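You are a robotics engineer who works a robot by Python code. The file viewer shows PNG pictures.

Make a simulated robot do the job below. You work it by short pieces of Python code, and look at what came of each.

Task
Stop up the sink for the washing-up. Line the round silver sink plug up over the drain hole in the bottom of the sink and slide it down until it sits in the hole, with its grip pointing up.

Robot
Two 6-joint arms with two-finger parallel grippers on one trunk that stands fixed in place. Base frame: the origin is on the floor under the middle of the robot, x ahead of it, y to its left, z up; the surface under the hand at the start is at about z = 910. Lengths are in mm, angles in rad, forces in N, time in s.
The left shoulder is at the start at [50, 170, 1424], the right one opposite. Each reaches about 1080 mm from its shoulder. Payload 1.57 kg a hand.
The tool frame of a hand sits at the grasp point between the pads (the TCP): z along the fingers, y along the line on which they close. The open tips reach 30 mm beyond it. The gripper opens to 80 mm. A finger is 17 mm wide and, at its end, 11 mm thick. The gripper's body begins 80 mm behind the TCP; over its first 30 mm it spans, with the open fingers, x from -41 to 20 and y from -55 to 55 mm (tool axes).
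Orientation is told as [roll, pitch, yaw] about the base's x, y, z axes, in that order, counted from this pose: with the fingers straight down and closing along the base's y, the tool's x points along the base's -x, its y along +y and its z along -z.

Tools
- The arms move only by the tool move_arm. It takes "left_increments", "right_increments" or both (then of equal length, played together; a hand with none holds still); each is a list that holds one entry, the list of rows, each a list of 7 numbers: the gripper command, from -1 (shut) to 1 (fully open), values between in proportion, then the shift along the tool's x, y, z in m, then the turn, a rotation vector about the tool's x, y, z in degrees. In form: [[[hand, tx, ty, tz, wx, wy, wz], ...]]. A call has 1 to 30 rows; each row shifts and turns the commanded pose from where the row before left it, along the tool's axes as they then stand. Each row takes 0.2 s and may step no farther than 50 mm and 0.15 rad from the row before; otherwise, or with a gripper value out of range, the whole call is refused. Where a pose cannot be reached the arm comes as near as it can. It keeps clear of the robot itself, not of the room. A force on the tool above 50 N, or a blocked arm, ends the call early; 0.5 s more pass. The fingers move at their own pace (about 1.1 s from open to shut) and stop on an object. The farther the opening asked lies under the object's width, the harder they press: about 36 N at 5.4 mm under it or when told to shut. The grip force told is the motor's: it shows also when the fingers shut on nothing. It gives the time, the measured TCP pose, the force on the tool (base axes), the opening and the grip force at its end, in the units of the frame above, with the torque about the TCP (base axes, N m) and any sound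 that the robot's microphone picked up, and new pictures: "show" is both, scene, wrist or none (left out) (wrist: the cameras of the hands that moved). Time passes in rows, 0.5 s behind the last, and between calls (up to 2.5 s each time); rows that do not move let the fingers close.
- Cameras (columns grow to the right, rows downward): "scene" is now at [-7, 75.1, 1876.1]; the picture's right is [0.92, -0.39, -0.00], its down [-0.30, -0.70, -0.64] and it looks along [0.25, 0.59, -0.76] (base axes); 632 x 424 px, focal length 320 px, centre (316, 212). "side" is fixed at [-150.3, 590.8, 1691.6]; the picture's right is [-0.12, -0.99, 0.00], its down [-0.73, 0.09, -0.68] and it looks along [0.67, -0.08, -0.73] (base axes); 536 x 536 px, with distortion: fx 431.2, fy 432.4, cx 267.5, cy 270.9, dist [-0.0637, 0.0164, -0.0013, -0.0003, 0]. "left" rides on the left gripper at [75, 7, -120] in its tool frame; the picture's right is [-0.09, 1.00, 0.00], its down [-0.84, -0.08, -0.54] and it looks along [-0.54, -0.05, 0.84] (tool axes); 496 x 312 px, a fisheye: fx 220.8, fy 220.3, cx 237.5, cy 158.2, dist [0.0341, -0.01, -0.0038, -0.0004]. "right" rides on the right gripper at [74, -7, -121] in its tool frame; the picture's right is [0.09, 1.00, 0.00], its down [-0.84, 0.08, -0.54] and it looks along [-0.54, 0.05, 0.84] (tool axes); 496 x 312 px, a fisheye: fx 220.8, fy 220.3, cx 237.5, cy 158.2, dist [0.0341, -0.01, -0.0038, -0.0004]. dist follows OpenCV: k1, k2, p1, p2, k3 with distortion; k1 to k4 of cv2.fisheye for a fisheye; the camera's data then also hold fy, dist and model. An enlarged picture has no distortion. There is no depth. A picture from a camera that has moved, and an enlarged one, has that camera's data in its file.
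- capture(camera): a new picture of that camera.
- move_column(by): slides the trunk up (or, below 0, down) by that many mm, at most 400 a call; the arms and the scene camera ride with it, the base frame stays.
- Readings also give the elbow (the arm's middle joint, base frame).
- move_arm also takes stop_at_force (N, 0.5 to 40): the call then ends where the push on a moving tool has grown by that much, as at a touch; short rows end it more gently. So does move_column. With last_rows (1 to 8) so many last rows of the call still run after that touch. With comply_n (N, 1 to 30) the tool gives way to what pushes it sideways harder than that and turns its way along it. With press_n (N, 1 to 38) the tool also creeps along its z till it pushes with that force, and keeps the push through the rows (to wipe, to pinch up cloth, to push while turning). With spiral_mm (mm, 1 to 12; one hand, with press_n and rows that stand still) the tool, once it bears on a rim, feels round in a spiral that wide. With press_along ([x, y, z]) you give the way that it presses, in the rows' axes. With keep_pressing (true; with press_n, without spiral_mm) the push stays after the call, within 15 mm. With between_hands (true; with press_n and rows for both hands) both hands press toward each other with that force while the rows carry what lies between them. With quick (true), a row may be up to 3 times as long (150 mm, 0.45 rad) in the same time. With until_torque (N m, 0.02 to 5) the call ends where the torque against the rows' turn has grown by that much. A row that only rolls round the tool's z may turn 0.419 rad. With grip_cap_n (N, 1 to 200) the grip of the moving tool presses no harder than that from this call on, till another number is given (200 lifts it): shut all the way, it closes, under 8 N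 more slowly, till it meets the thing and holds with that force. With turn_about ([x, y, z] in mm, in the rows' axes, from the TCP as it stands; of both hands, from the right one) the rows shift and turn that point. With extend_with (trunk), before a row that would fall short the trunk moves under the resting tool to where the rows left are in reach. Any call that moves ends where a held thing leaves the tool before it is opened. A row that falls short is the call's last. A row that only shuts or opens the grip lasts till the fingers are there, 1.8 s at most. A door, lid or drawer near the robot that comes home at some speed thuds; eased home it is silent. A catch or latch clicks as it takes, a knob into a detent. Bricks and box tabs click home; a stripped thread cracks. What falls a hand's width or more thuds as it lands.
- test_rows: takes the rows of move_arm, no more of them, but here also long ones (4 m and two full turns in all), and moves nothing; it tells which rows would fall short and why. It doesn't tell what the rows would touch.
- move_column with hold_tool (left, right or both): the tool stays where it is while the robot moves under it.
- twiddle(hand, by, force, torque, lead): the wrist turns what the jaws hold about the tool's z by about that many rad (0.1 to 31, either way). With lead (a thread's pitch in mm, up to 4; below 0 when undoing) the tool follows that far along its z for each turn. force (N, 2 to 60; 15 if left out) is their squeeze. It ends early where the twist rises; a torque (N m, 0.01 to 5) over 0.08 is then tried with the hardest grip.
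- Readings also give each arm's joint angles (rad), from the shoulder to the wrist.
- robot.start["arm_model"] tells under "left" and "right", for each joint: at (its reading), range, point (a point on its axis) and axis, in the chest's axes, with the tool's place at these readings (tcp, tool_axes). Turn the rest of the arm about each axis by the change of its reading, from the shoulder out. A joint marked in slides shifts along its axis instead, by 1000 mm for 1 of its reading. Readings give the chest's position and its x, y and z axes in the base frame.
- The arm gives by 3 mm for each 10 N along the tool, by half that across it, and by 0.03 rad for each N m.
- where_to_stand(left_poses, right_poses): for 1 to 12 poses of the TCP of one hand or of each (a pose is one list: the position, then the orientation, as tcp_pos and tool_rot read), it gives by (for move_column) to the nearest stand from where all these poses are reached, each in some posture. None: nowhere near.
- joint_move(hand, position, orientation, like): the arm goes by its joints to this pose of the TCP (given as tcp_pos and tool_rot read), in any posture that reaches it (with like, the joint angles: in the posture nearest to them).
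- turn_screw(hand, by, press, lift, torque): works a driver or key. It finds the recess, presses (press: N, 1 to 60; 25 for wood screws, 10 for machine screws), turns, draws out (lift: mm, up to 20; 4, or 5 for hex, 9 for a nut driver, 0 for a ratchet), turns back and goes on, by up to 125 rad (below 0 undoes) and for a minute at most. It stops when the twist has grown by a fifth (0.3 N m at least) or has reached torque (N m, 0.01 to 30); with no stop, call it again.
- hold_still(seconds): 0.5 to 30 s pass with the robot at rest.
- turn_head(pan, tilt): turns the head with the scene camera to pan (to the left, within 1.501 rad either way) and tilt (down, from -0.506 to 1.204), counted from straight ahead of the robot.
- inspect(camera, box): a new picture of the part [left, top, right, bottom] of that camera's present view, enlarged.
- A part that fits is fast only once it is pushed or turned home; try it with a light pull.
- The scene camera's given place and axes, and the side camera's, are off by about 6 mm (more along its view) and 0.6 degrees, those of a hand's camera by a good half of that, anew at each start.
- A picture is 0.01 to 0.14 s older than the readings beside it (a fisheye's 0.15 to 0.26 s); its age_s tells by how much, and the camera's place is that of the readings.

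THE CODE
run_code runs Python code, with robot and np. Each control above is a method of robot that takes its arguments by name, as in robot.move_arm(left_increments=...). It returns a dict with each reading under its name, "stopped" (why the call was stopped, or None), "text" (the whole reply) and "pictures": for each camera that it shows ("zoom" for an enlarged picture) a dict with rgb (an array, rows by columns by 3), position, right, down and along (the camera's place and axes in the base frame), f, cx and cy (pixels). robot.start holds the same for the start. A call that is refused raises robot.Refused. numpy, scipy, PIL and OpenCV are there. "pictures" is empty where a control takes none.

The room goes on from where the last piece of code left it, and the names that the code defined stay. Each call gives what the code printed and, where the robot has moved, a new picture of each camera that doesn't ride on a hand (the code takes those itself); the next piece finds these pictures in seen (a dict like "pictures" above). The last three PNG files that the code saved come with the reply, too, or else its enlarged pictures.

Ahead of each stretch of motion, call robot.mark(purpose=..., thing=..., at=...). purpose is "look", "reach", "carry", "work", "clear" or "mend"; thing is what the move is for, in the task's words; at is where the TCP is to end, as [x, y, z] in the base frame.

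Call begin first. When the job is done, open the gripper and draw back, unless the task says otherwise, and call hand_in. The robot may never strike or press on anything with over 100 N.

Request:
begin()

```text
The code runs in /workdir/runs/start0.
time_s: 0.0
left_tcp_pos: [793.1, 170.4, 1202.6]
left_tool_rot: [0.002, 0.0, -0.001]
left_contact_force: [0.8, 0.7, -0.5]
left_torque: [0.01, 0.01, 0.05]
left_width: 80.2
left_gripper_force: 0.1
left_joint angles: [0.0, 0.0, 0.157, 0.185, 0.0, -1.571, 0.0]
left_elbow: [691.4, 169.5, 1423.5]
right_tcp_pos: [718.7, 28.4, 1202.5]
right_tool_rot: [0.0, 0.002, -0.001]
right_contact_force: [1.0, 0.2, 0.0]
right_torque: [0.0, 0.01, 0.0]
right_width: 79.9
right_gripper_force: 0.1
right_joint angles: [-0.288, 0.0, 0.131, 0.166, 0.0, -1.571, 0.288]
right_elbow: [621.5, -1.4, 1425.0]
trunk travel left (down, up): [-929.0, 41.0]
chest position: [2.0, 1.2, 1422.5]
chest axes: [[1.0, 0.0, -0.0008], [0.0, 1.0, -0.0003], [0.0008, 0.0003, 1.0]]
head pan, tilt: [1.171, 0.871]
at 0 s; pictures: scene, side
```

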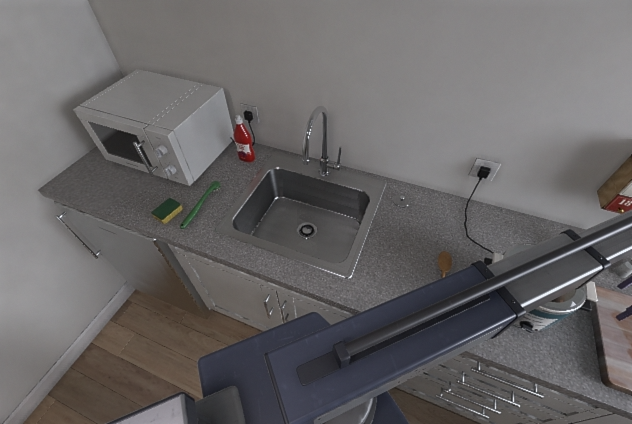

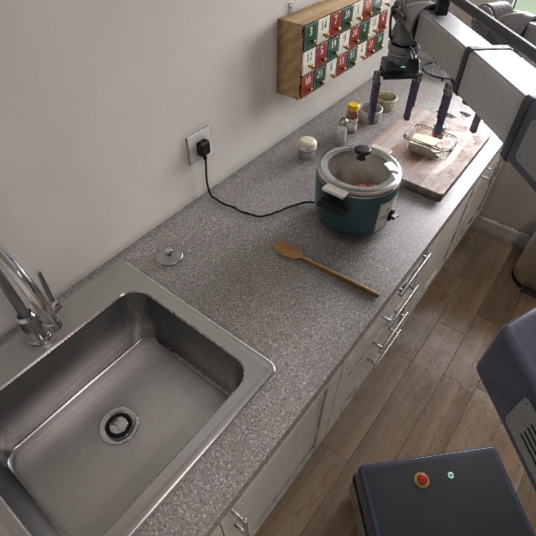

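```python
import json
print(robot.start.keys())
print(robot.start['arm_model'])
for k,p in robot.start['pictures'].items():
    print(k,{a:b for a,b in p.items() if a!='rgb'})
from PIL import Image
Z={}
def zoom(cam,box,name):
    r=robot.inspect(camera=cam,box=box)
    p=r['pictures']['zoom']; Z[name]=p
    Image.fromarray(p['rgb']).save(name+'.png')
    print(name,{a:b for a,b in p.items() if a!='rgb'},p['rgb'].shape)
    return p
zoom('side',[135,220,205,290],'sp')
zoom('scene',[375,178,430,222],'cp')
zoom('side',[80,385,160,465],'sd')
```

```text
dict_keys(['stopped', 'text', 'time_s', 'left_tcp_pos', 'left_tool_rot', 'left_contact_force', 'left_torque', 'left_width', 'left_gripper_force', 'left_joint angles', 'left_elbow', 'right_tcp_pos', 'right_tool_rot', 'right_contact_force', 'right_torque', 'right_width', 'right_gripper_force', 'right_joint angles', 'right_elbow', 'trunk travel left (down, up)', 'chest position', 'chest axes', 'head pan, tilt', 'pictures', 'arm_model'])
{'left': {'at': [0.0, 0.0, 0.15708, 0.18553, 0.0, -1.5708, 0.0], 'range': [[-1.8675, 1.8675], [0.0, 0.0], [0.0, 0.24435], [0.0, 0.24435], [-2.86234, 2.86234], [-2.00713, 2.00713], [-3.00197, 3.00197]], 'point': [[48.9, 169.6, -109.2], [48.8, 169.6, 0.8], [485.9, 169.6, 1.1], [691.4, 169.6, 1.3], [691.4, 169.6, 1.3], [791.4, 169.6, 1.4], [791.4, 169.6, -63.6]], 'axis': [[-0.0008, -0.0003, 1.0], [0.0, 0.0, 0.0], [1.0, 0.0, 0.0008], [1.0, 0.0, 0.0008], [-1.0, 0.0, -0.0008], [0.0, -1.0, -0.0003], [-0.0008, -0.0003, 1.0]], 'slides': [False, False, True, True, False, False, False], 'tcp': [791.6, 169.7, -218.6], 'tool_axes': [[-1.0, 0.0, -0.0008], [0.0, 1.0, 0.0003], [0.0008, 0.0003, -1.0]]}, 'right': {'at': [-0.28833, 0.0, 0.13038, 0.16616, 0.0, -1.5708, 0.28833], 'range': [[-1.8675, 1.8675], [0.0,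 0.0], [0.0, 0.24435], [0.0, 0.24435], [-2.86234, 2.86234], [-2.00713, 2.00713], [-3.00197, 3.00197]], 'point': [[48.9, -170.4, -109.3], [48.8, -170.4, 0.7], [442.3, -53.7, 1.0], [620.8, -0.7, 1.2], [620.8, -0.7, 1.2], [716.7, 27.7, 1.3], [716.8, 27.7, -63.7]], 'axis': [[0.0008, 0.0003, -1.0], [0.0, 0.0, 0.0], [0.9587, 0.2844, 0.0009], [0.9587, 0.2844, 0.0009], [0.9587, 0.2844, 0.0009], [0.2844, -0.9587, 0.0], [0.0008, 0.0002, -1.0]], 'slides': [False, False, True, True, False, False, False], 'tcp': [716.9, 27.8, -218.7], 'tool_axes': [[-1.0, 0.0, -0.0008], [0.0, 1.0, 0.0002], [0.0008, 0.0002, -1.0]]}}
scene {'position': array([  -7. ,   75.1, 1876.1]), 'right': array([ 9.212e-01, -3.892e-01, -6.000e-04]), 'down': array([-0.2981, -0.7044, -0.6442]), 'along': array([ 0.2503,  0.5936, -0.7649]), 'f': 319.5, 'cx': 316.0, 'cy': 212.0, 'age_s': 0.025}
right {'position': array([ 646.6,   21.1, 1324.7]), 'right': array([-0.0934,  0.9957,  0.0016]), 'down': array([0.8368, 0.0775, 0.542 ]), 'along': array([ 0.5394,  0.0519, -0.8404]), 'f': 220.8, 'cx': 237.5, 'cy': 158.2, 'fy': 220.3, 'dist': array([ 0.0341, -0.01  , -0.0038, -0.0004]), 'model': 'fisheye', 'age_s': 0.24}
left {'position': array([ 718.3,  178.1, 1322. ]), 'right': array([9.260e-02, 9.958e-01, 6.000e-04]), 'down': array([ 0.8363, -0.0781,  0.5428]), 'along': array([ 0.5405, -0.0498, -0.8399]), 'f': 220.8, 'cx': 237.5, 'cy': 158.2, 'fy': 220.3, 'dist': array([ 0.0341, -0.01  , -0.0038, -0.0004]), 'model': 'fisheye', 'age_s': 0.185}
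side {'position': array([-150.3,  590.8, 1691.6]), 'right': array([-0.1168, -0.9932,  0.    ]), 'down': array([-0.7291,  0.0857, -0.679 ]), 'along': array([ 0.6743, -0.0793, -0.7342]), 'f': 431.2, 'cx': 267.5, 'cy': 270.9, 'fy': 432.4, 'dist': array([-0.0637,  0.0164, -0.0013, -0.0003,  0.    ]), 'model': 'radial', 'age_s': 0.021}
sp {'position': array([-150.3,  590.8, 1691.6]), 'right': array([-0.1168, -0.9932,  0.    ]), 'down': array([-0.7291,  0.0857, -0.679 ]), 'along': array([ 0.6743, -0.0793, -0.7342]), 'f': 3265.9, 'cx': 1009.6, 'cy': 388.4, 'age_s': 0.021} (536, 536, 3)
cp {'position': array([  -7. ,   75.1, 1876.1]), 'right': array([ 9.212e-01, -3.892e-01, -6.000e-04]), 'down': array([-0.2981, -0.7044, -0.6442]), 'along': array([ 0.2503,  0.5936, -0.7649]), 'f': 3078.4, 'cx': -517.5, 'cy': 327.6, 'age_s': 0.025} (424, 632, 3)
sd {'position': array([-150.3,  590.8, 1691.6]), 'right': array([-0.1168, -0.9932,  0.    ]), 'down': array([-0.7291,  0.0857, -0.679 ]), 'along': array([ 0.6743, -0.0793, -0.7342]), 'f': 2758.6, 'cx': 1229.3, 'cy': -734.8, 'age_s': 0.021} (536, 536, 3)
at 0 s; pictures: sp.png, cp.png, sd.png
```

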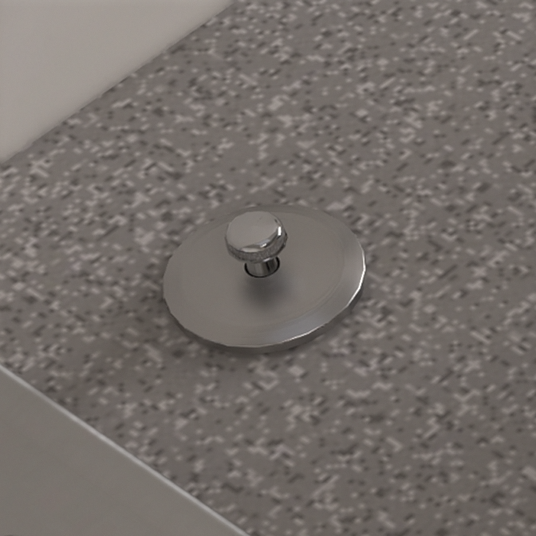

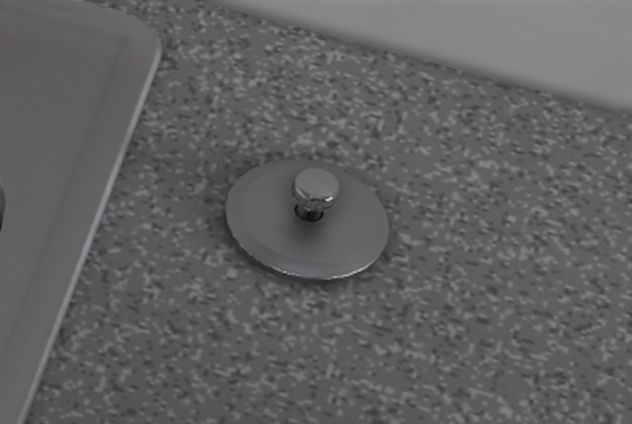

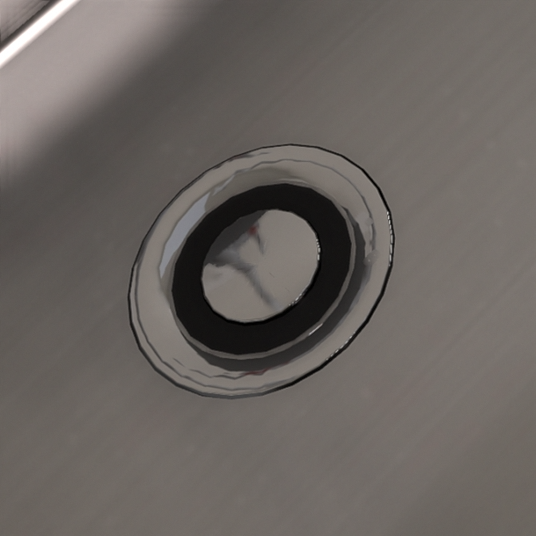

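```python
zoom('scene',[283,213,333,249],'cd')
zoom('scene',[200,90,440,290],'cs')
zoom('side',[0,220,316,536],'ss')
def ray(p,u,v):
    if 'dist' in p:
        import cv2
        K=np.array([[p['f'],0,p['cx']],[0,p.get('fy',p['f']),p['cy']],[0,0,1]])
        pt=np.array([[[u,v]]],float)
        if p['model']=='fisheye': x,y=cv2.fisheye.undistortPoints(pt,K,np.array(p['dist']))[0,0]
        else: x,y=cv2.undistortPoints(pt,K,np.array(p['dist']))[0,0]
    else:
        x=(u-p['cx'])/p['f'];y=(v-p['cy'])/p['f']
    d=x*p['right']+y*p['down']+p['along']
    return np.array(p['position']),d/np.linalg.norm(d)
def tri(*rs):
    A=np.zeros((3,3));b=np.zeros(3)
    for o,d in rs:
        M=np.eye(3)-np.outer(d,d);A+=M;b+=M@o
    X=np.linalg.solve(A,b)
    return X,[np.linalg.norm(np.cross(X-o,d)) for o,d in rs]
def atz(r,z):
    o,d=r;return o+d*(z-o[2])/d[2]
print(tri(ray(Z['sp'],252,231),ray(Z['cp'],317,185)))
print(tri(ray(Z['sp'],262,266),ray(Z['cp'],309,212)))
print(tri(ray(Z['sp'],264,277),ray(Z['cp'],307,220)))
```

```text
cd {'position': array([  -7. ,   75.1, 1876.1]), 'right': array([ 9.212e-01, -3.892e-01, -6.000e-04]), 'down': array([-0.2981, -0.7044, -0.6442]), 'along': array([ 0.2503,  0.5936, -0.7649]), 'f': 3762.5, 'cx': 410.2, 'cy': -11.8, 'age_s': 0.025} (424, 632, 3)
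cs {'position': array([  -7. ,   75.1, 1876.1]), 'right': array([ 9.212e-01, -3.892e-01, -6.000e-04]), 'down': array([-0.2981, -0.7044, -0.6442]), 'along': array([ 0.2503,  0.5936, -0.7649]), 'f': 677.3, 'cx': 307.5, 'cy': 258.6, 'age_s': 0.025} (424, 632, 3)
ss {'position': array([-150.3,  590.8, 1691.6]), 'right': array([-0.1168, -0.9932,  0.    ]), 'down': array([-0.7291,  0.0857, -0.679 ]), 'along': array([ 0.6743, -0.0793, -0.7342]), 'f': 702.1, 'cx': 454.9, 'cy': 84.7, 'age_s': 0.021} (536, 536, 3)
(array([661.81136021, 752.94877178, 918.58341019]), [np.float64(0.34997968812542424), np.float64(0.3499796881251089)])
(array([661.28826394, 752.3147413 , 902.3905262 ]), [np.float64(0.41613720766757567), np.float64(0.41613720766791773)])
(array([661.8478968 , 752.65043953, 896.62460931]), [np.float64(0.4847453646291643), np.float64(0.48474536462908463)])
at 0 s; pictures: cd.png, cs.png, ss.png
```

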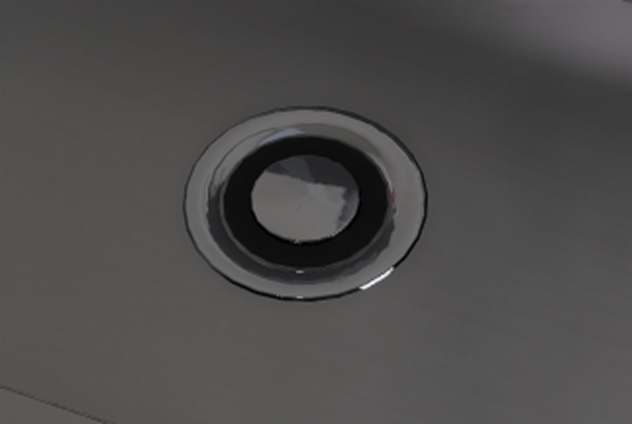

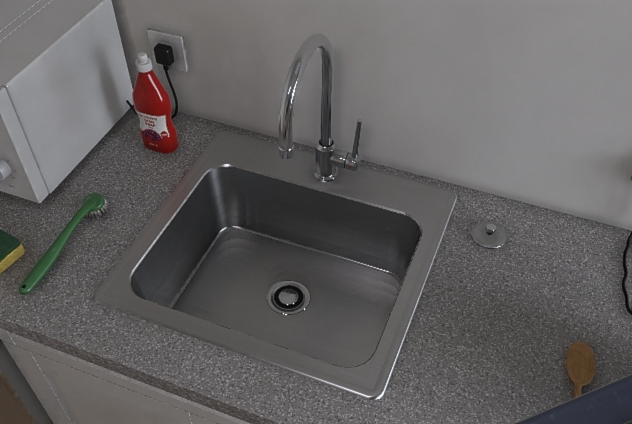

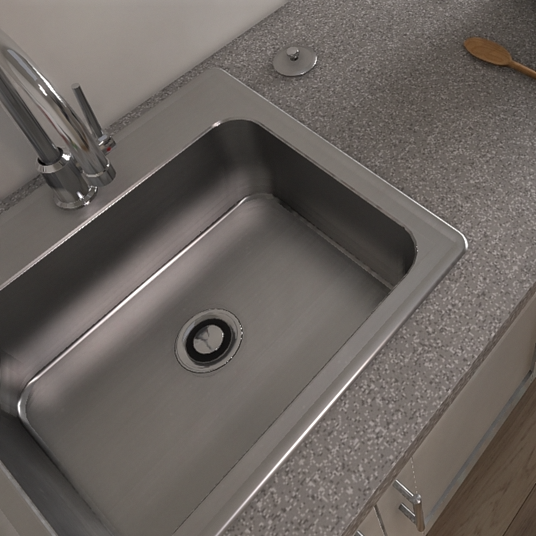

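```python
np.set_printoptions(precision=1,suppress=True)
print('drain ring',tri(ray(Z['sd'],261,271),ray(Z['cd'],305,203)))
print('drain inner',tri(ray(Z['sd'],261,266),ray(Z['cd'],305,198)))
print('rim back right',tri(ray(Z['ss'],217,67),ray(Z['cs'],457,193)))
print('rim front right',tri(ray(Z['ss'],467,243),ray(Z['cs'],380,398)))
print('tap base',tri(ray(Z['ss'],76,194),ray(Z['cs'],326,175)))
print('spout end',tri(ray(Z['ss'],101,177),ray(Z['cs'],286,154)))
print('lever top',tri(ray(Z['ss'],76,86),ray(Z['cs'],359,121)))
for nm,uv in dict(bl=(220,131),fl=(95,300),br=(457,193),fr=(380,398),wall1=(632,228),wall2=(180,112),ibl=(215,165),ibr=(422,215),ifr=(365,372),ifl=(125,290)).items():
    print(nm,atz(ray(Z['cs'],*uv),910))
print('plug at 922',atz(ray(Z['sp'],264,277),922),atz(ray(Z['cp'],307,220),922))
for c in ['left','right']:
    Image.fromarray(robot.start['pictures'][c]['rgb']).resize((992,624),Image.LANCZOS).save(c+'.png')
zoom('side',[340,0,536,196],'sh')
```

```text
drain ring (array([292. , 886.7, 723.9]), [np.float64(0.7599512610353188), np.float64(0.7599512610350687)])
drain inner (array([291.5, 885.4, 728.9]), [np.float64(0.7483805901596502), np.float64(0.7483805901595975)])
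rim back right (array([662. , 874.2, 898.7]), [np.float64(2.0409544226343415), np.float64(2.0409544226342025)])
rim front right (array([308.1, 521.4, 891.4]), [np.float64(0.35436466144371315), np.float64(0.35436466144377127)])
tap base (array([ 441.7, 1036.9,  893.1]), [np.float64(0.9550271618533377), np.float64(0.9550271618529349)])
spout end (array([ 299.6,  896.2, 1111.1]), [np.float64(0.5517444342680788), np.float64(0.5517444342680197)])
lever top (array([ 482.1,  983.4, 1060.7]), [np.float64(0.8041600600711004), np.float64(0.8041600600716072)])
bl [ 274.4 1241.1  910. ]
fl [-75.4 883.3 910. ]
br [656.4 867.  910. ]
fr [302.5 513.1 910. ]
wall1 [918.5 651.2 910. ]
wall2 [ 211.5 1340.9  910. ]
ibl [ 229.9 1138.8  910. ]
ibr [560.8 840.4 910. ]
ifr [301.4 565.  910. ]
ifl [-21.3 884.6 910. ]
plug at 922 [635.3 747.2 922. ] [645.  735.5 922. ]
sh {'position': array([-150.3,  590.8, 1691.6]), 'right': array([-0.1, -1. ,  0. ]), 'down': array([-0.7,  0.1, -0.7]), 'along': array([ 0.7, -0.1, -0.7]), 'f': 1115.1, 'cx': -188.3, 'cy': 728.2, 'age_s': 0.021} (536, 536, 3)
at 0 s; pictures: left.png, right.png, sh.png
```

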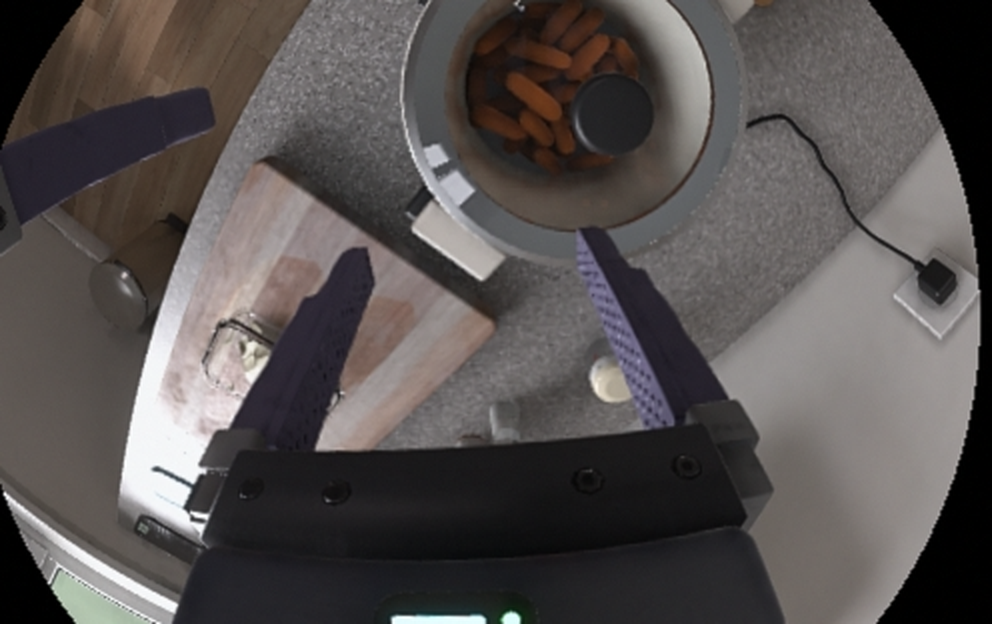

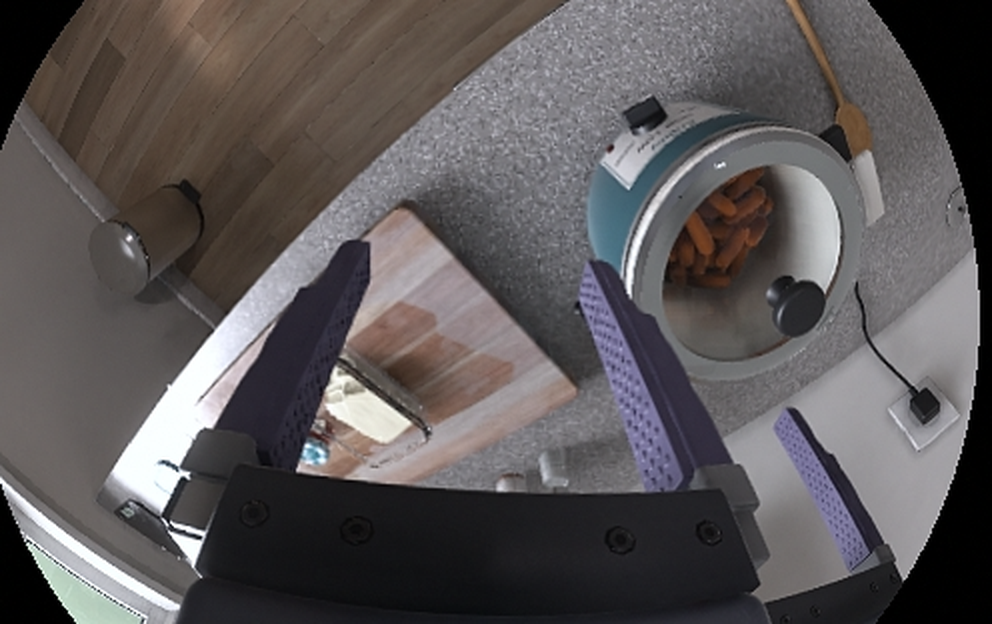

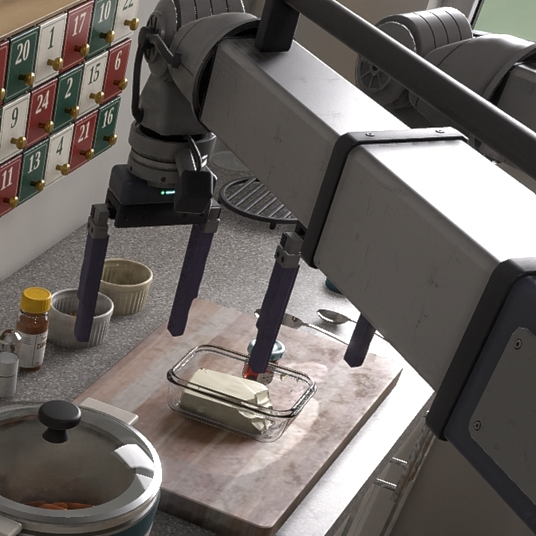

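```python
np.set_printoptions(precision=3,suppress=True)
for dz in [0.02,0.05,0.1,0.25]:
    r=robot.test_rows(left_increments=[[[1,0,0,dz,0,0,0]]]);print(dz,r['text'])
r=robot.test_rows(left_increments=[[[1,0,0,.25,0,0,0]]],right_increments=[[[1,0,0,.25,0,0,0]]]);print('both',r['text'])
print(robot.where_to_stand(left_poses=[[655,745,950,0,0,0.76]])['text'])
print(robot.where_to_stand(left_poses=[[290,880,780,0,0,1.2]])['text'])
zoom('side',[280,120,430,270],'sc')
zoom('scene',[300,180,632,424],'ca')
zoom('side',[236,0,536,300],'sa')
```

```text
0.02 left hand would fall short: row 1 (row 1: the arm can't take that pose from this posture; short by 20.0 mm and 0.0 rad; no clear posture reaches the last pose from here; with extend_with the robot looks for a place from which the rows are in reach)
0.05 left hand would fall short: row 1 (row 1: the arm can't take that pose from this posture; short by 50.0 mm and 0.0 rad; the last pose is in reach with the trunk moved by -50.0 mm; with extend_with the robot looks for a place from which the rows are in reach)
0.1 left hand would fall short: row 1 (row 1: the arm can't take that pose from this posture; short by 100.0 mm and 0.0 rad; the last pose is in reach with the trunk moved by -100.0 mm; with extend_with the robot looks for a place from which the rows are in reach)
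0.25 left hand would fall short: row 1 (row 1: the arm can't take that pose from this posture; short by 250.0 mm and 0.0 rad; the last pose is in reach with the trunk moved by -250.0 mm; with extend_with the robot looks for a place from which the rows are in reach)
both left hand would fall short: row 1 (row 1: the arm can't take that pose from this posture; short by 250.0 mm and 0.0 rad; the last pose is in reach with the trunk moved by -250.0 mm; with extend_with the robot looks for a place from which the rows are in reach)
right hand would fall short: row 1 (row 1: the arm can't take that pose from this posture; short by 250.0 mm and 0.0 rad; the last pose is in reach with the trunk moved by -250.0 mm; with extend_with the robot looks for a place from which the rows are in reach)
by: None
by: None
sc {'position': array([-150.3,  590.8, 1691.6]), 'right': array([-0.117, -0.993,  0.   ]), 'down': array([-0.729,  0.086, -0.679]), 'along': array([ 0.674, -0.079, -0.734]), 'f': 1515.2, 'cx': -44.1, 'cy': 537.7, 'age_s': 0.021} (536, 536, 3)
ca {'position': array([  -7. ,   75.1, 1876.1]), 'right': array([ 0.921, -0.389, -0.001]), 'down': array([-0.298, -0.704, -0.644]), 'along': array([ 0.25 ,  0.594, -0.765]), 'f': 555.1, 'cx': 82.9, 'cy': 55.6, 'age_s': 0.025} (424, 632, 3)
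sa {'position': array([-150.3,  590.8, 1691.6]), 'right': array([-0.117, -0.993,  0.   ]), 'down': array([-0.729,  0.086, -0.679]), 'along': array([ 0.674, -0.079, -0.734]), 'f': 740.3, 'cx': 55.1, 'cy': 483.5, 'age_s': 0.021} (536, 536, 3)
at 0 s; pictures: scene, side, sc.png, ca.png, sa.png
```

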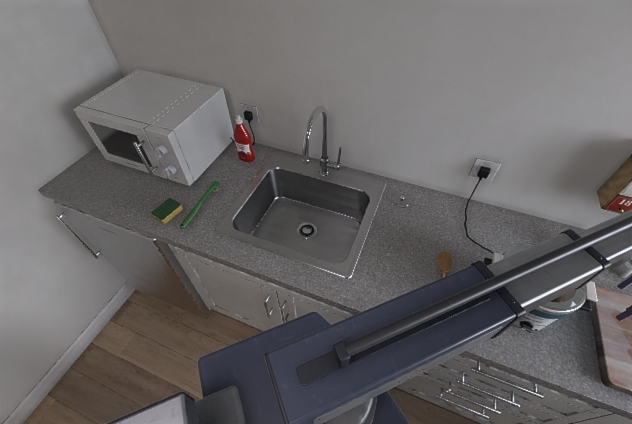

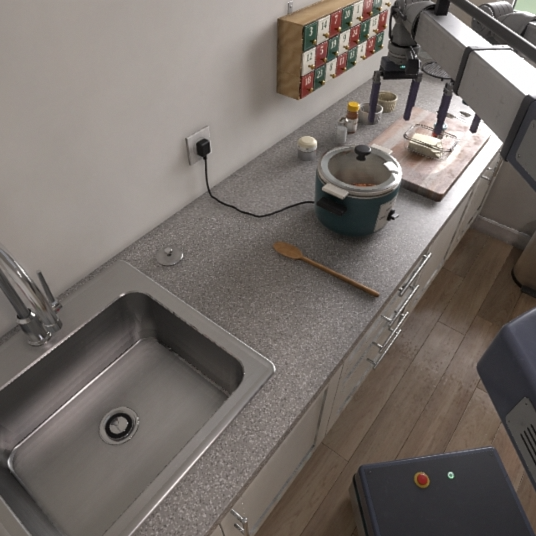

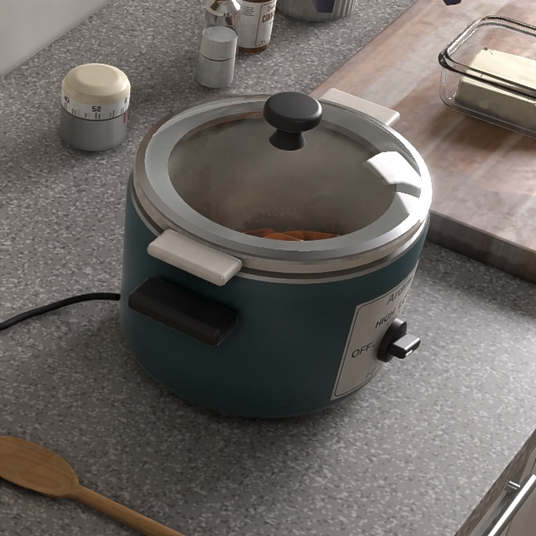

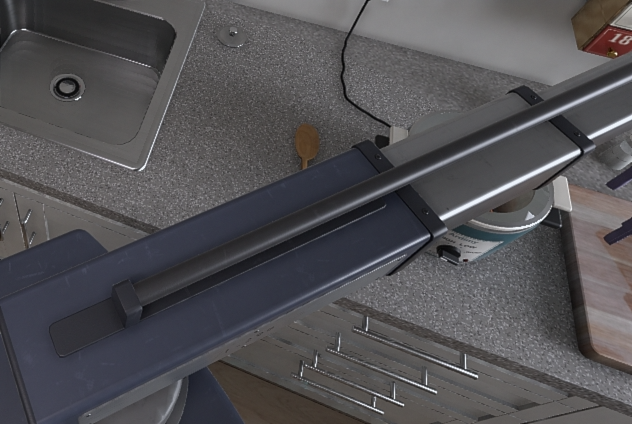

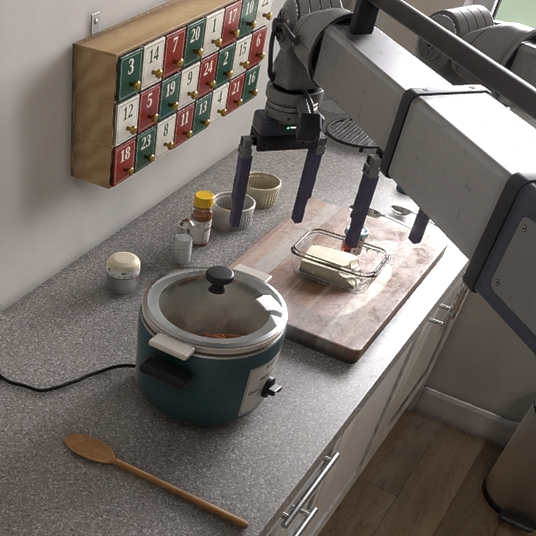

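```python
for P in [[655,745,1202.6,0,0,.76],[655,745,952.6,0,0,0.76],[290,880,802.6,0,0,1.2],[290,880,752.6,0,0,1.2],[290,880,777.6,0,0,1.2]]:
    print(P,robot.where_to_stand(left_poses=[P])['text'])
S=robot.start['pictures']
np.set_printoptions(precision=1,suppress=True)
print('cooker knob L,R',tri(ray(S['left'],612/2,113/2),ray(S['right'],800/2,307/2)))
print('cooker knob all',tri(ray(S['left'],612/2,113/2),ray(S['right'],800/2,307/2),ray(Z['sc'],293,105)))
print('board corner',tri(ray(S['left'],493/2,322/2),ray(S['right'],577/2,389/2)))
print('timer',tri(ray(S['left'],612/2,378/2),ray(Z['sc'],95,78)))
print('socket',tri(ray(S['left'],937/2,280/2),ray(S['right'],925/2,405/2),ray(S['side'],204,146),ray(S['scene'],484,172)))
def proj(p,X):
    import cv2
    d=np.array(X,float)-p['position'];c=np.array([d@p['right'],d@p['down'],d@p['along']])
    if 'dist' in p:
        K=np.array([[p['f'],0,p['cx']],[0,p.get('fy',p['f']),p['cy']],[0,0,1]])
        if p['model']=='fisheye': return cv2.fisheye.projectPoints(c.reshape(1,1,3),np.zeros(3),np.zeros(3),K,np.array(p['dist']))[0][0,0]
        return cv2.projectPoints(c.reshape(1,1,3),np.zeros(3),np.zeros(3),K,np.array(p['dist']))[0][0,0]
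    return np.array([p['cx']+p['f']*c[0]/c[2],p['cy']+p['f']*c[1]/c[2]])
for X in [[793.1,170.4+45,1172.6],[793.1,170.4-45,1172.6],[718.7,28.4+45,1172.5],[718.7,28.4-45,1172.5],[793,170.4,1423]]:
    print(X,proj(Z['sh'],X))
for uv in [(210,533),(330,378),(430,246),(500,150)]:
    X=atz(ray(S['side'],*uv),910);print('edge',X,X[0]+X[1])
for uv in [(40,191),(160,238),(330,302),(500,366)]:
    X=atz(ray(S['scene'],*uv),910);print('edge c',X,X[0]+X[1])
for uv in [(60,295),(135,241),(210,187),(300,127)]:
    X=atz(ray(S['side'],*uv),910);print('wall',X,X[0]+X[1])
def aty(r,y):
    o,d=r;return o+d*(y-o[1])/d[1]
for y in (205,215,225):
  print(y,'mid collar',aty(ray(Z['sa'],408,92),y),aty(ray(Z['sa'],380,170),y),'big collar',aty(ray(Z['sa'],515,177),y),aty(ray(Z['sa'],467,285),y))
```

```text
[655, 745, 1202.6, 0, 0, 0.76] by: None
[655, 745, 952.6, 0, 0, 0.76] by: None
[290, 880, 802.6, 0, 0, 1.2] by: -400.0
[290, 880, 752.6, 0, 0, 1.2] by: None
[290, 880, 777.6, 0, 0, 1.2] by: None
cooker knob L,R (array([ 744.6,  234.4, 1130.2]), [np.float64(1.3806158944473974), np.float64(1.3806158944472289)])
cooker knob all (array([ 749. ,  243.5, 1120.9]), [np.float64(6.93860143500071), np.float64(1.3749535904103192), np.float64(6.1847862927442865)])
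board corner (array([969.9, 171.9, 951.4]), [np.float64(4.261634041718652), np.float64(4.261634041718452)])
timer (array([1066. ,  312.7,  953.9]), [np.float64(12.006885919495895), np.float64(12.006885919495948)])
socket (array([ 889. ,  635.7, 1073.1]), [np.float64(10.260029508205967), np.float64(4.272158232729285), np.float64(4.524171591581067), np.float64(7.39555903048221)])
[793.1, 215.4, 1172.6] [ 91.5 336.7]
[793.1, 125.4, 1172.6] [184.1 331.2]
[718.7, 73.4, 1172.5] [267.8 368.2]
[718.7, -16.6, 1172.5] [362.8 362.3]
[793, 170.4, 1423] [207.2  31.5]
edge [  9.7 664.9 910. ] 674.6047807866058
edge [261.1 415.4 910. ] 676.4528151151692
edge [605.7  71.1 910. ] 676.7630582113417
edge [1032.5 -351.   910. ] 681.4889858436674
edge c [-710.6 1381.1  910. ] 670.5062497033379
edge c [-271.6  933.9  910. ] 662.3578754537356
edge c [204.  461.1 910. ] 665.0960745532117
edge c [565.2 102.  910. ] 667.1757280964439
wall [ 547.4 1005.8  910. ] 1553.2371482940591
wall [715.4 843.  910. ] 1558.4523538644955
wall [929.4 638.6 910. ] 1568.006993030023
wall [1252.2  308.   910. ] 1560.258255521287
205 mid collar [ 497.5  205.  1449.6] [ 501.6  205.  1379.1] big collar [ 326.1  205.  1452.7] [ 323.8  205.  1366.3]
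215 mid collar [ 480.7  215.  1455.9] [ 484.7  215.  1387.2] big collar [ 313.7  215.  1458.9] [ 311.5  215.  1374.8]
225 mid collar [ 463.9  225.  1462.2] [ 467.8  225.  1395.3] big collar [ 301.4  225.  1465.1] [ 299.2  225.  1383.2]
at 0 s; pictures: scene, side
```

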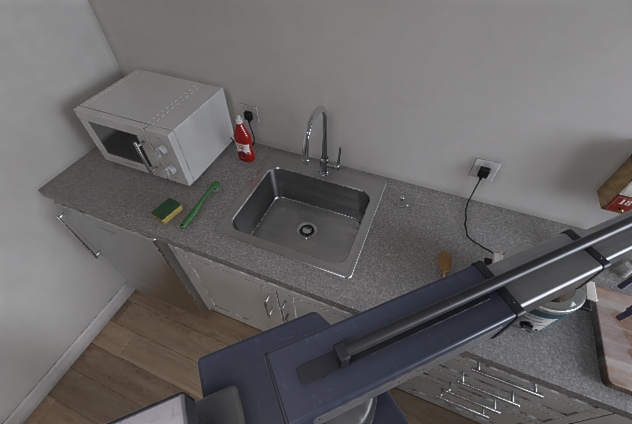

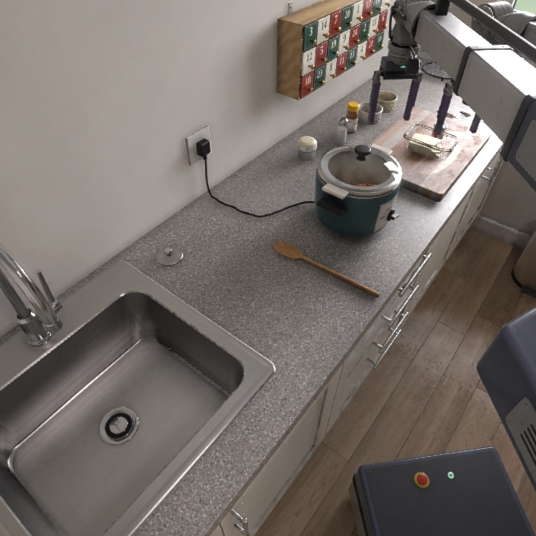

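```python
from scipy.spatial.transform import Rotation as Rot
R0=np.diag([-1.,1,-1])
def Rm(rpy): return Rot.from_euler('xyz',rpy).as_matrix()@R0
def rows_from(p,R,wps,g):
    rows=[]
    p=np.array(p,float)
    for i,(q,Q) in enumerate(wps):
        gi=g[i] if hasattr(g,'__len__') else g
        d=R.T@(np.array(q,float)-p)/1000
        w=Rot.from_matrix(R.T@Q).as_rotvec(degrees=True)
        rows.append([float(gi),*map(float,d),*map(float,w)])
        p=np.array(q,float);R=Q
    return rows
st=robot.start
pl,Rl=np.array(st['left_tcp_pos']),Rm(st['left_tool_rot'])
pr,Rr=np.array(st['right_tcp_pos']),Rm(st['right_tool_rot'])
for P,yaw in [((655,745),.76),((640,740),.76),((670,760),.76),((690,780),.76),((620,700),.76),((290,880),1.2),((290,880),.76)]:
    print(P,robot.test_rows(left_increments=[rows_from(pl,Rl,[([*P,pl[2]],Rm([0,0,yaw]))],1)])['text'])
for P,yaw in [((560,-100),0),((540,-60),0),((520,-170),0),((600,-170),0)]:
    print(P,robot.test_rows(right_increments=[rows_from(pr,Rr,[([*P,pr[2]],Rm([0,0,yaw]))],1)])['text'])
for z in (1480,1370,1310):
  print(z,[atz(ray(S['scene'],*uv),z) for uv in [(199,359),(316,312),(375,410),(400,420)]])
```

```text
(655, 745) every row is in reach
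(640, 740) every row is in reach
(670, 760) every row is in reach
(690, 780) left hand would fall short: row 1 (row 1: joint 2, 3 at its end (1 is at the shoulder); short by 18.0 mm and 0.017 rad; no clear posture reaches the last pose from here; with extend_with the robot looks for a place from which the rows are in reach)
(620, 700) every row is in reach
(290, 880) every row is in reach
(290, 880) every row is in reach
(560, -100) every row is in reach
(540, -60) every row is in reach
(520, -170) every row is in reach
(600, -170) every row is in reach
1480 [array([ -90.7,  228.9, 1480. ]), array([  57.3,  228. , 1480. ]), array([  73.2,  104.1, 1480. ]), array([  92.8,   86. , 1480. ])]
1370 [array([-113.9,  271.6, 1370. ]), array([  75.2,  270.5, 1370. ]), array([  95.4,  112.1, 1370. ]), array([ 120.5,   89.1, 1370. ])]
1310 [array([-126.6,  294.9, 1310. ]), array([  85. ,  293.6, 1310. ]), array([ 107.6,  116.5, 1310. ]), array([ 135.6,   90.7, 1310. ])]
at 0 s; pictures: scene, side
```

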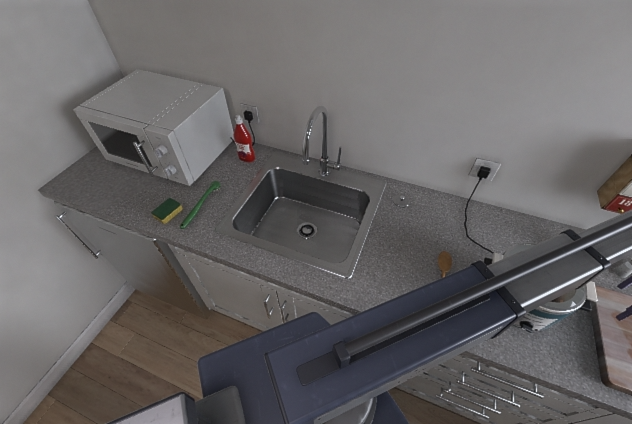

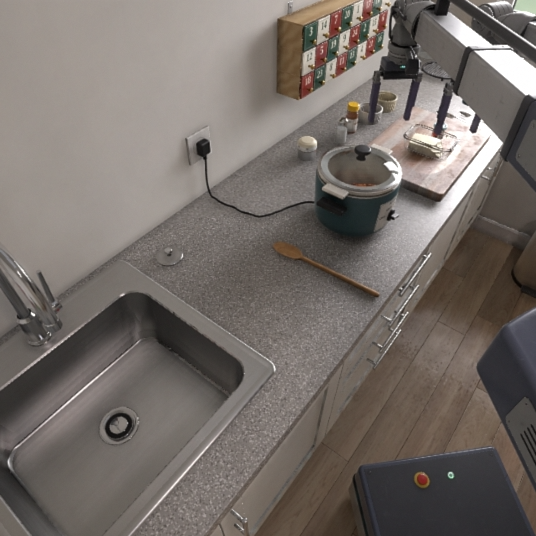

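```python
from scipy.spatial.transform import Slerp
def prof(n):
    v=np.array([min(1,(i+.7)/3,(n-i-.3)/3) for i in range(n)]);return np.cumsum(v)/v.sum()
def line(p,R,q,Q,n):
    sl=Slerp([0,1],Rot.from_matrix([R,Q]));p=np.array(p,float);q=np.array(q,float)
    return [(p+(q-p)*s,sl(min(s,1)).as_matrix()) for s in prof(n)]
def show(r):
    print({k:r[k] for k in ['stopped','time_s','left_tcp_pos','left_tool_rot','left_contact_force','left_torque','left_width','left_gripper_force','left_joint angles','right_tcp_pos','right_contact_force','chest position'] if k in r})
L=rows_from(pl,Rl,line(pl,Rl,[643,743,pl[2]],Rm([0,0,.77]),16),0.15)
Rr_=rows_from(pr,Rr,line(pr,Rr,[525,-130,pr[2]],Rm([0,0,0]),16),1)
t=robot.test_rows(left_increments=[L],right_increments=[Rr_])['text'];print(t)
if 'every row' in t:
    robot.mark(purpose='reach',thing='sink plug',at=[643,743,1203])
    r=robot.move_arm(left_increments=[L],right_increments=[Rr_],show='wrist');show(r)
    W1=robot.capture(camera='left')['pictures']['left']
    Image.fromarray(W1['rgb']).resize((992,624),Image.LANCZOS).save('left.png')
    Image.fromarray(r['pictures']['right']['rgb']).resize((992,624),Image.LANCZOS).save('right.png')
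    u,v=proj(W1,[643,743,925]);print(u,v)
    zoom('left',[int(u-48),max(0,int(v-30)),int(u+48),max(0,int(v-30))+60],'w1')
```

```text
every row is in reach
{'stopped': None, 'time_s': 3.8, 'left_tcp_pos': [641.2, 742.8, 1202.8], 'left_tool_rot': [-0.002, 0.002, 0.77], 'left_contact_force': [-0.3, -0.5, 0.2], 'left_torque': [0.05, -0.02, -0.03], 'left_width': 46.0, 'left_gripper_force': 0.1, 'left_joint angles': [0.77, 0.0, 0.199, 0.223, 0.003, -1.573, 0.0], 'right_tcp_pos': [524.1, -128.3, 1203.6], 'right_contact_force': [-0.4, -0.6, 0.2], 'chest position': [0.1, 2.1, 1423.2]}
237.55501300672384 73.58090176067309
w1 {'position': array([ 582.6,  695.3, 1323.2]), 'right': array([-0.6,  0.8, -0. ]), 'down': array([0.7, 0.5, 0.5]), 'along': array([ 0.4,  0.3, -0.8]), 'f': 1027.9, 'cx': 250.5, 'cy': 677.4, 'age_s': 0.182} (496, 496, 3)
at 4 s; pictures: scene, side, left.png, right.png, w1.png
```

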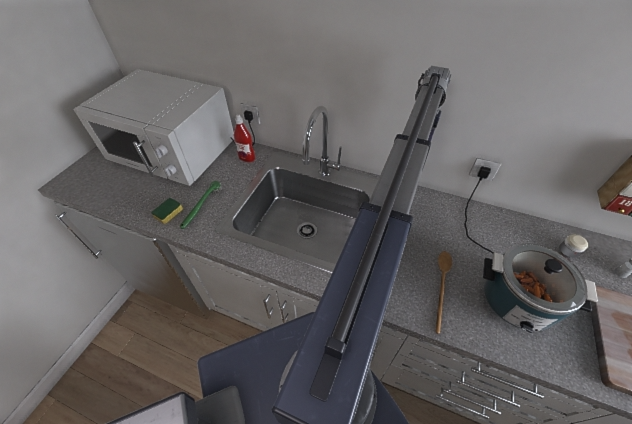

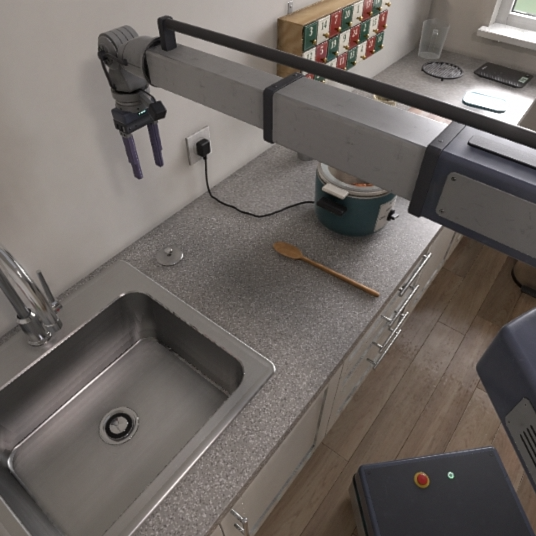

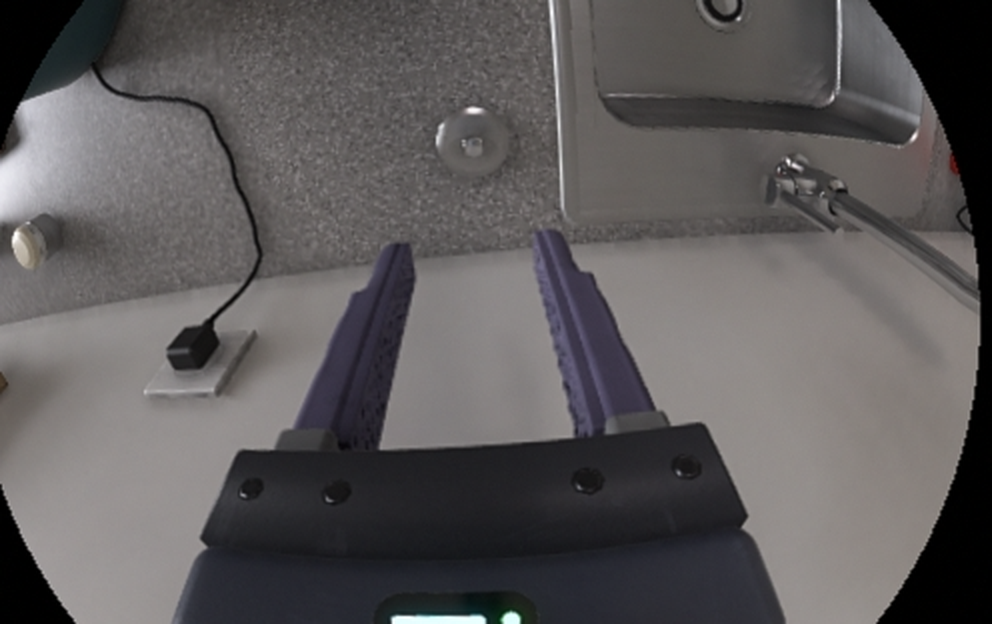

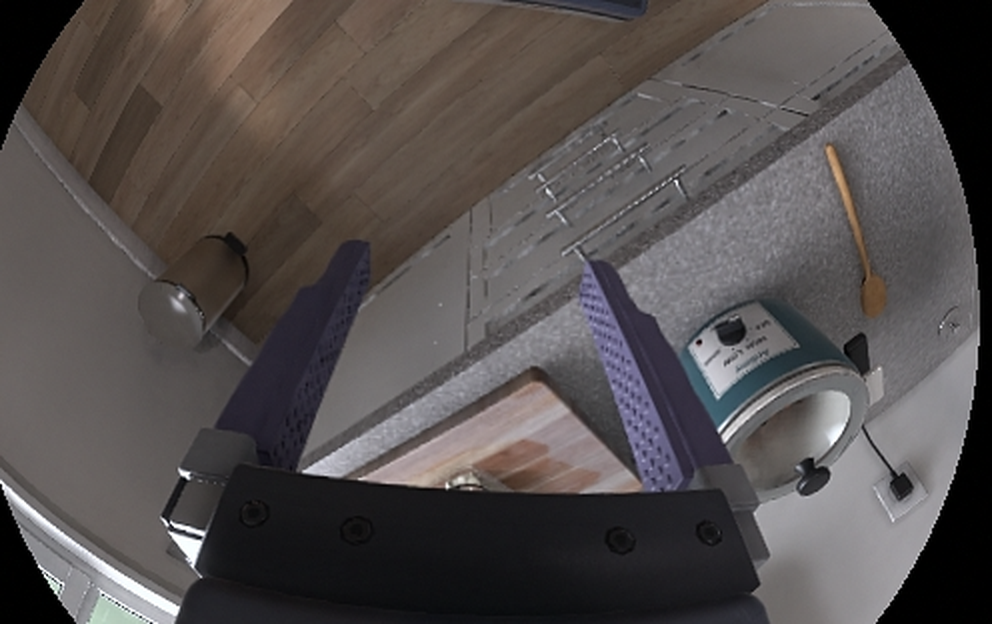

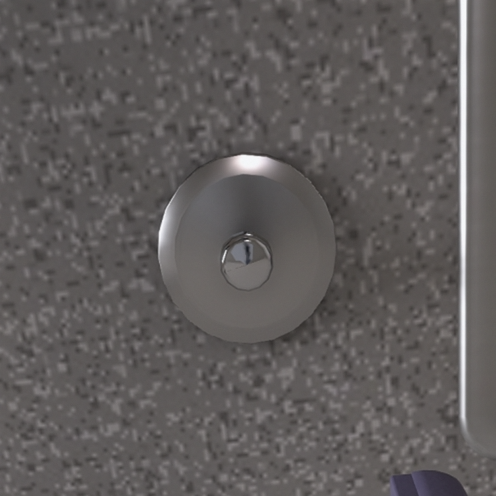

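```python
print('knob',tri(ray(Z['w1'],247,264),ray(Z['sp'],252,231)),tri(ray(Z['w1'],247,264),ray(Z['cp'],317,185)))
print('disc',tri(ray(Z['w1'],247,248),ray(Z['sp'],264,277)),tri(ray(Z['w1'],247,248),ray(Z['cp'],307,220)))
print('diam',np.linalg.norm(atz(ray(Z['w1'],159,248),920)-atz(ray(Z['w1'],335,248),920)),np.linalg.norm(atz(ray(Z['w1'],221,262),940)-atz(ray(Z['w1'],273,262),940)))
print('drain',tri(ray(W1,721/2,4/2),ray(Z['sd'],261,271)),tri(ray(W1,721/2,4/2),ray(Z['cd'],305,203)))
zoom('side',[70,10,250,190],'sh2')
zoom('side',[380,90,536,246],'sb2')
zoom('left',[330,0,390,40],'wd1')
```

```text
knob (array([641.5, 744.6, 937.5]), [np.float64(4.1570953467984895), np.float64(4.157095346798524)]) (array([643.1, 737.9, 942.8]), [np.float64(2.795121340864332), np.float64(2.795121340864449)])
disc (array([640.2, 743.7, 917.3]), [np.float64(4.4253672637629435), np.float64(4.42536726376296)]) (array([642. , 736.6, 923.2]), [np.float64(2.974168404340904), np.float64(2.974168404340852)])
diam 64.7286643680029 18.30248777452729
drain (array([288.2, 880.9, 732.8]), [np.float64(3.3016774121264993), np.float64(3.301677412126408)]) (array([288.8, 877.8, 734.3]), [np.float64(0.8882916081411075), np.float64(0.8882916081410218)])
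sh2 {'position': array([-150.3,  590.8, 1691.6]), 'right': array([-0.1, -1. ,  0. ]), 'down': array([-0.7,  0.1, -0.7]), 'along': array([ 0.7, -0.1, -0.7]), 'f': 1234.0, 'cx': 584.4, 'cy': 767.0, 'age_s': 0.052} (536, 536, 3)
sb2 {'position': array([-150.3,  590.8, 1691.6]), 'right': array([-0.1, -1. ,  0. ]), 'down': array([-0.7,  0.1, -0.7]), 'along': array([ 0.7, -0.1, -0.7]), 'f': 1406.8, 'cx': -368.8, 'cy': 611.9, 'age_s': 0.052} (536, 536, 3)
wd1 {'position': array([ 582.6,  695.3, 1323.2]), 'right': array([-0.6,  0.8, -0. ]), 'down': array([0.7, 0.5, 0.5]), 'along': array([ 0.4,  0.3, -0.8]), 'f': 922.2, 'cx': -451.5, 'cy': 1029.3, 'age_s': 0.182} (496, 496, 3)
at 4 s; pictures: sh2.png, sb2.png, wd1.png
```

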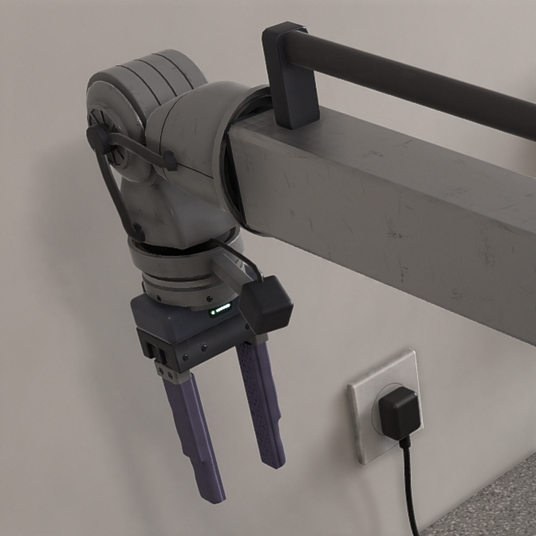

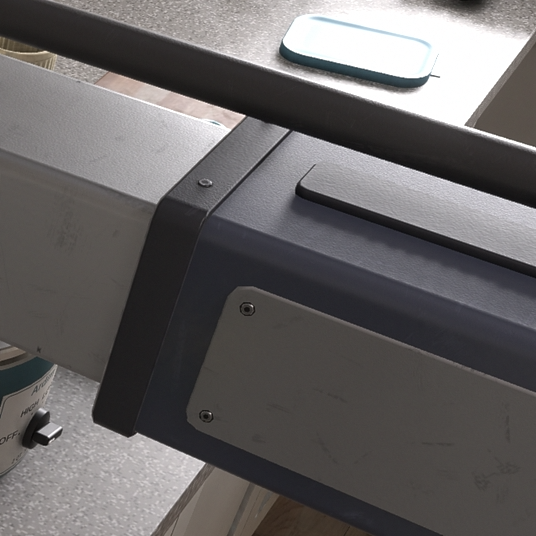

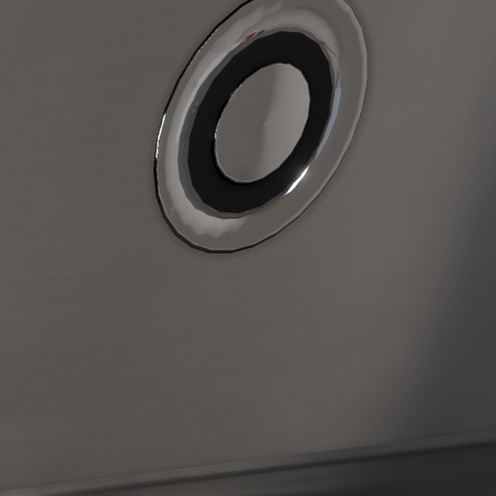

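```python
ax=np.array([np.cos(.77),np.sin(.77),0]);nx=np.array([-ax[1],ax[0],0]);sh=np.array([49,171.7,1424])
def onside(r,w):
    o,d=r;X=o+d*(w-(o-sh)@nx)/(d@nx);return np.array([(X-sh)@ax,(X-sh)[2]])
for w in (40,45,50): print(w,'big',onside(ray(Z['sb2'],165,200),w),onside(ray(Z['sb2'],93,422),w))
for w in (25,30): print(w,'small',onside(ray(Z['sh2'],235,125),w),onside(ray(Z['sh2'],250,232),w))
print('post',onside(ray(Z['sh2'],285,27),0),'wrist top',onside(ray(Z['sh2'],130,62),0))
robot.mark(purpose='reach',thing='sink plug',at=[641,742,995])
r=robot.move_column(by=-208);show(r)
W2=robot.capture(camera='left')['pictures']['left']
Image.fromarray(W2['rgb']).resize((992,624),Image.LANCZOS).save('left.png')
zoom('left',[177,50,297,170],'w2')
zoom('side',[115,175,225,285],'sp2')
```

```text
40 big [264.6  38.2] [265.5 -49.2]
45 big [263.1  41.1] [264.1 -45.2]
50 big [261.7  43.9] [262.6 -41.3]
25 small [721.9  22.2] [727.4 -35.4]
30 small [715.   25.1] [720.4 -31.7]
post [699.5  66.3] wrist top [844.4  21.6]
{'stopped': None, 'time_s': 6.5, 'left_tcp_pos': [641.4, 742.4, 994.7], 'left_tool_rot': [-0.002, 0.002, 0.77], 'left_contact_force': [0.1, 0.5, -0.5], 'left_torque': [0.03, 0.01, -0.02], 'left_width': 46.0, 'left_gripper_force': 0.0, 'left_joint angles': [0.77, 0.0, 0.199, 0.223, 0.003, -1.571, 0.0], 'right_tcp_pos': [524.5, -129.3, 993.8], 'right_contact_force': [-0.2, 0.2, 0.8], 'chest position': [0.7, 1.6, 1215.1]}
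w2 {'position': array([ 580.9,  695.9, 1114. ]), 'right': array([-0.6,  0.8, -0. ]), 'down': array([0.7, 0.5, 0.5]), 'along': array([ 0.4,  0.3, -0.8]), 'f': 824.1, 'cx': 250.2, 'cy': 449.5, 'age_s': 0.166} (496, 496, 3)
sp2 {'position': array([-150.3,  590.8, 1691.6]), 'right': array([-0.1, -1. ,  0. ]), 'down': array([-0.7,  0.1, -0.7]), 'along': array([ 0.7, -0.1, -0.7]), 'f': 2074.7, 'cx': 740.6, 'cy': 465.6, 'age_s': 0.035} (536, 536, 3)
at 6 s; pictures: scene, side, left.png, w2.png, sp2.png
```

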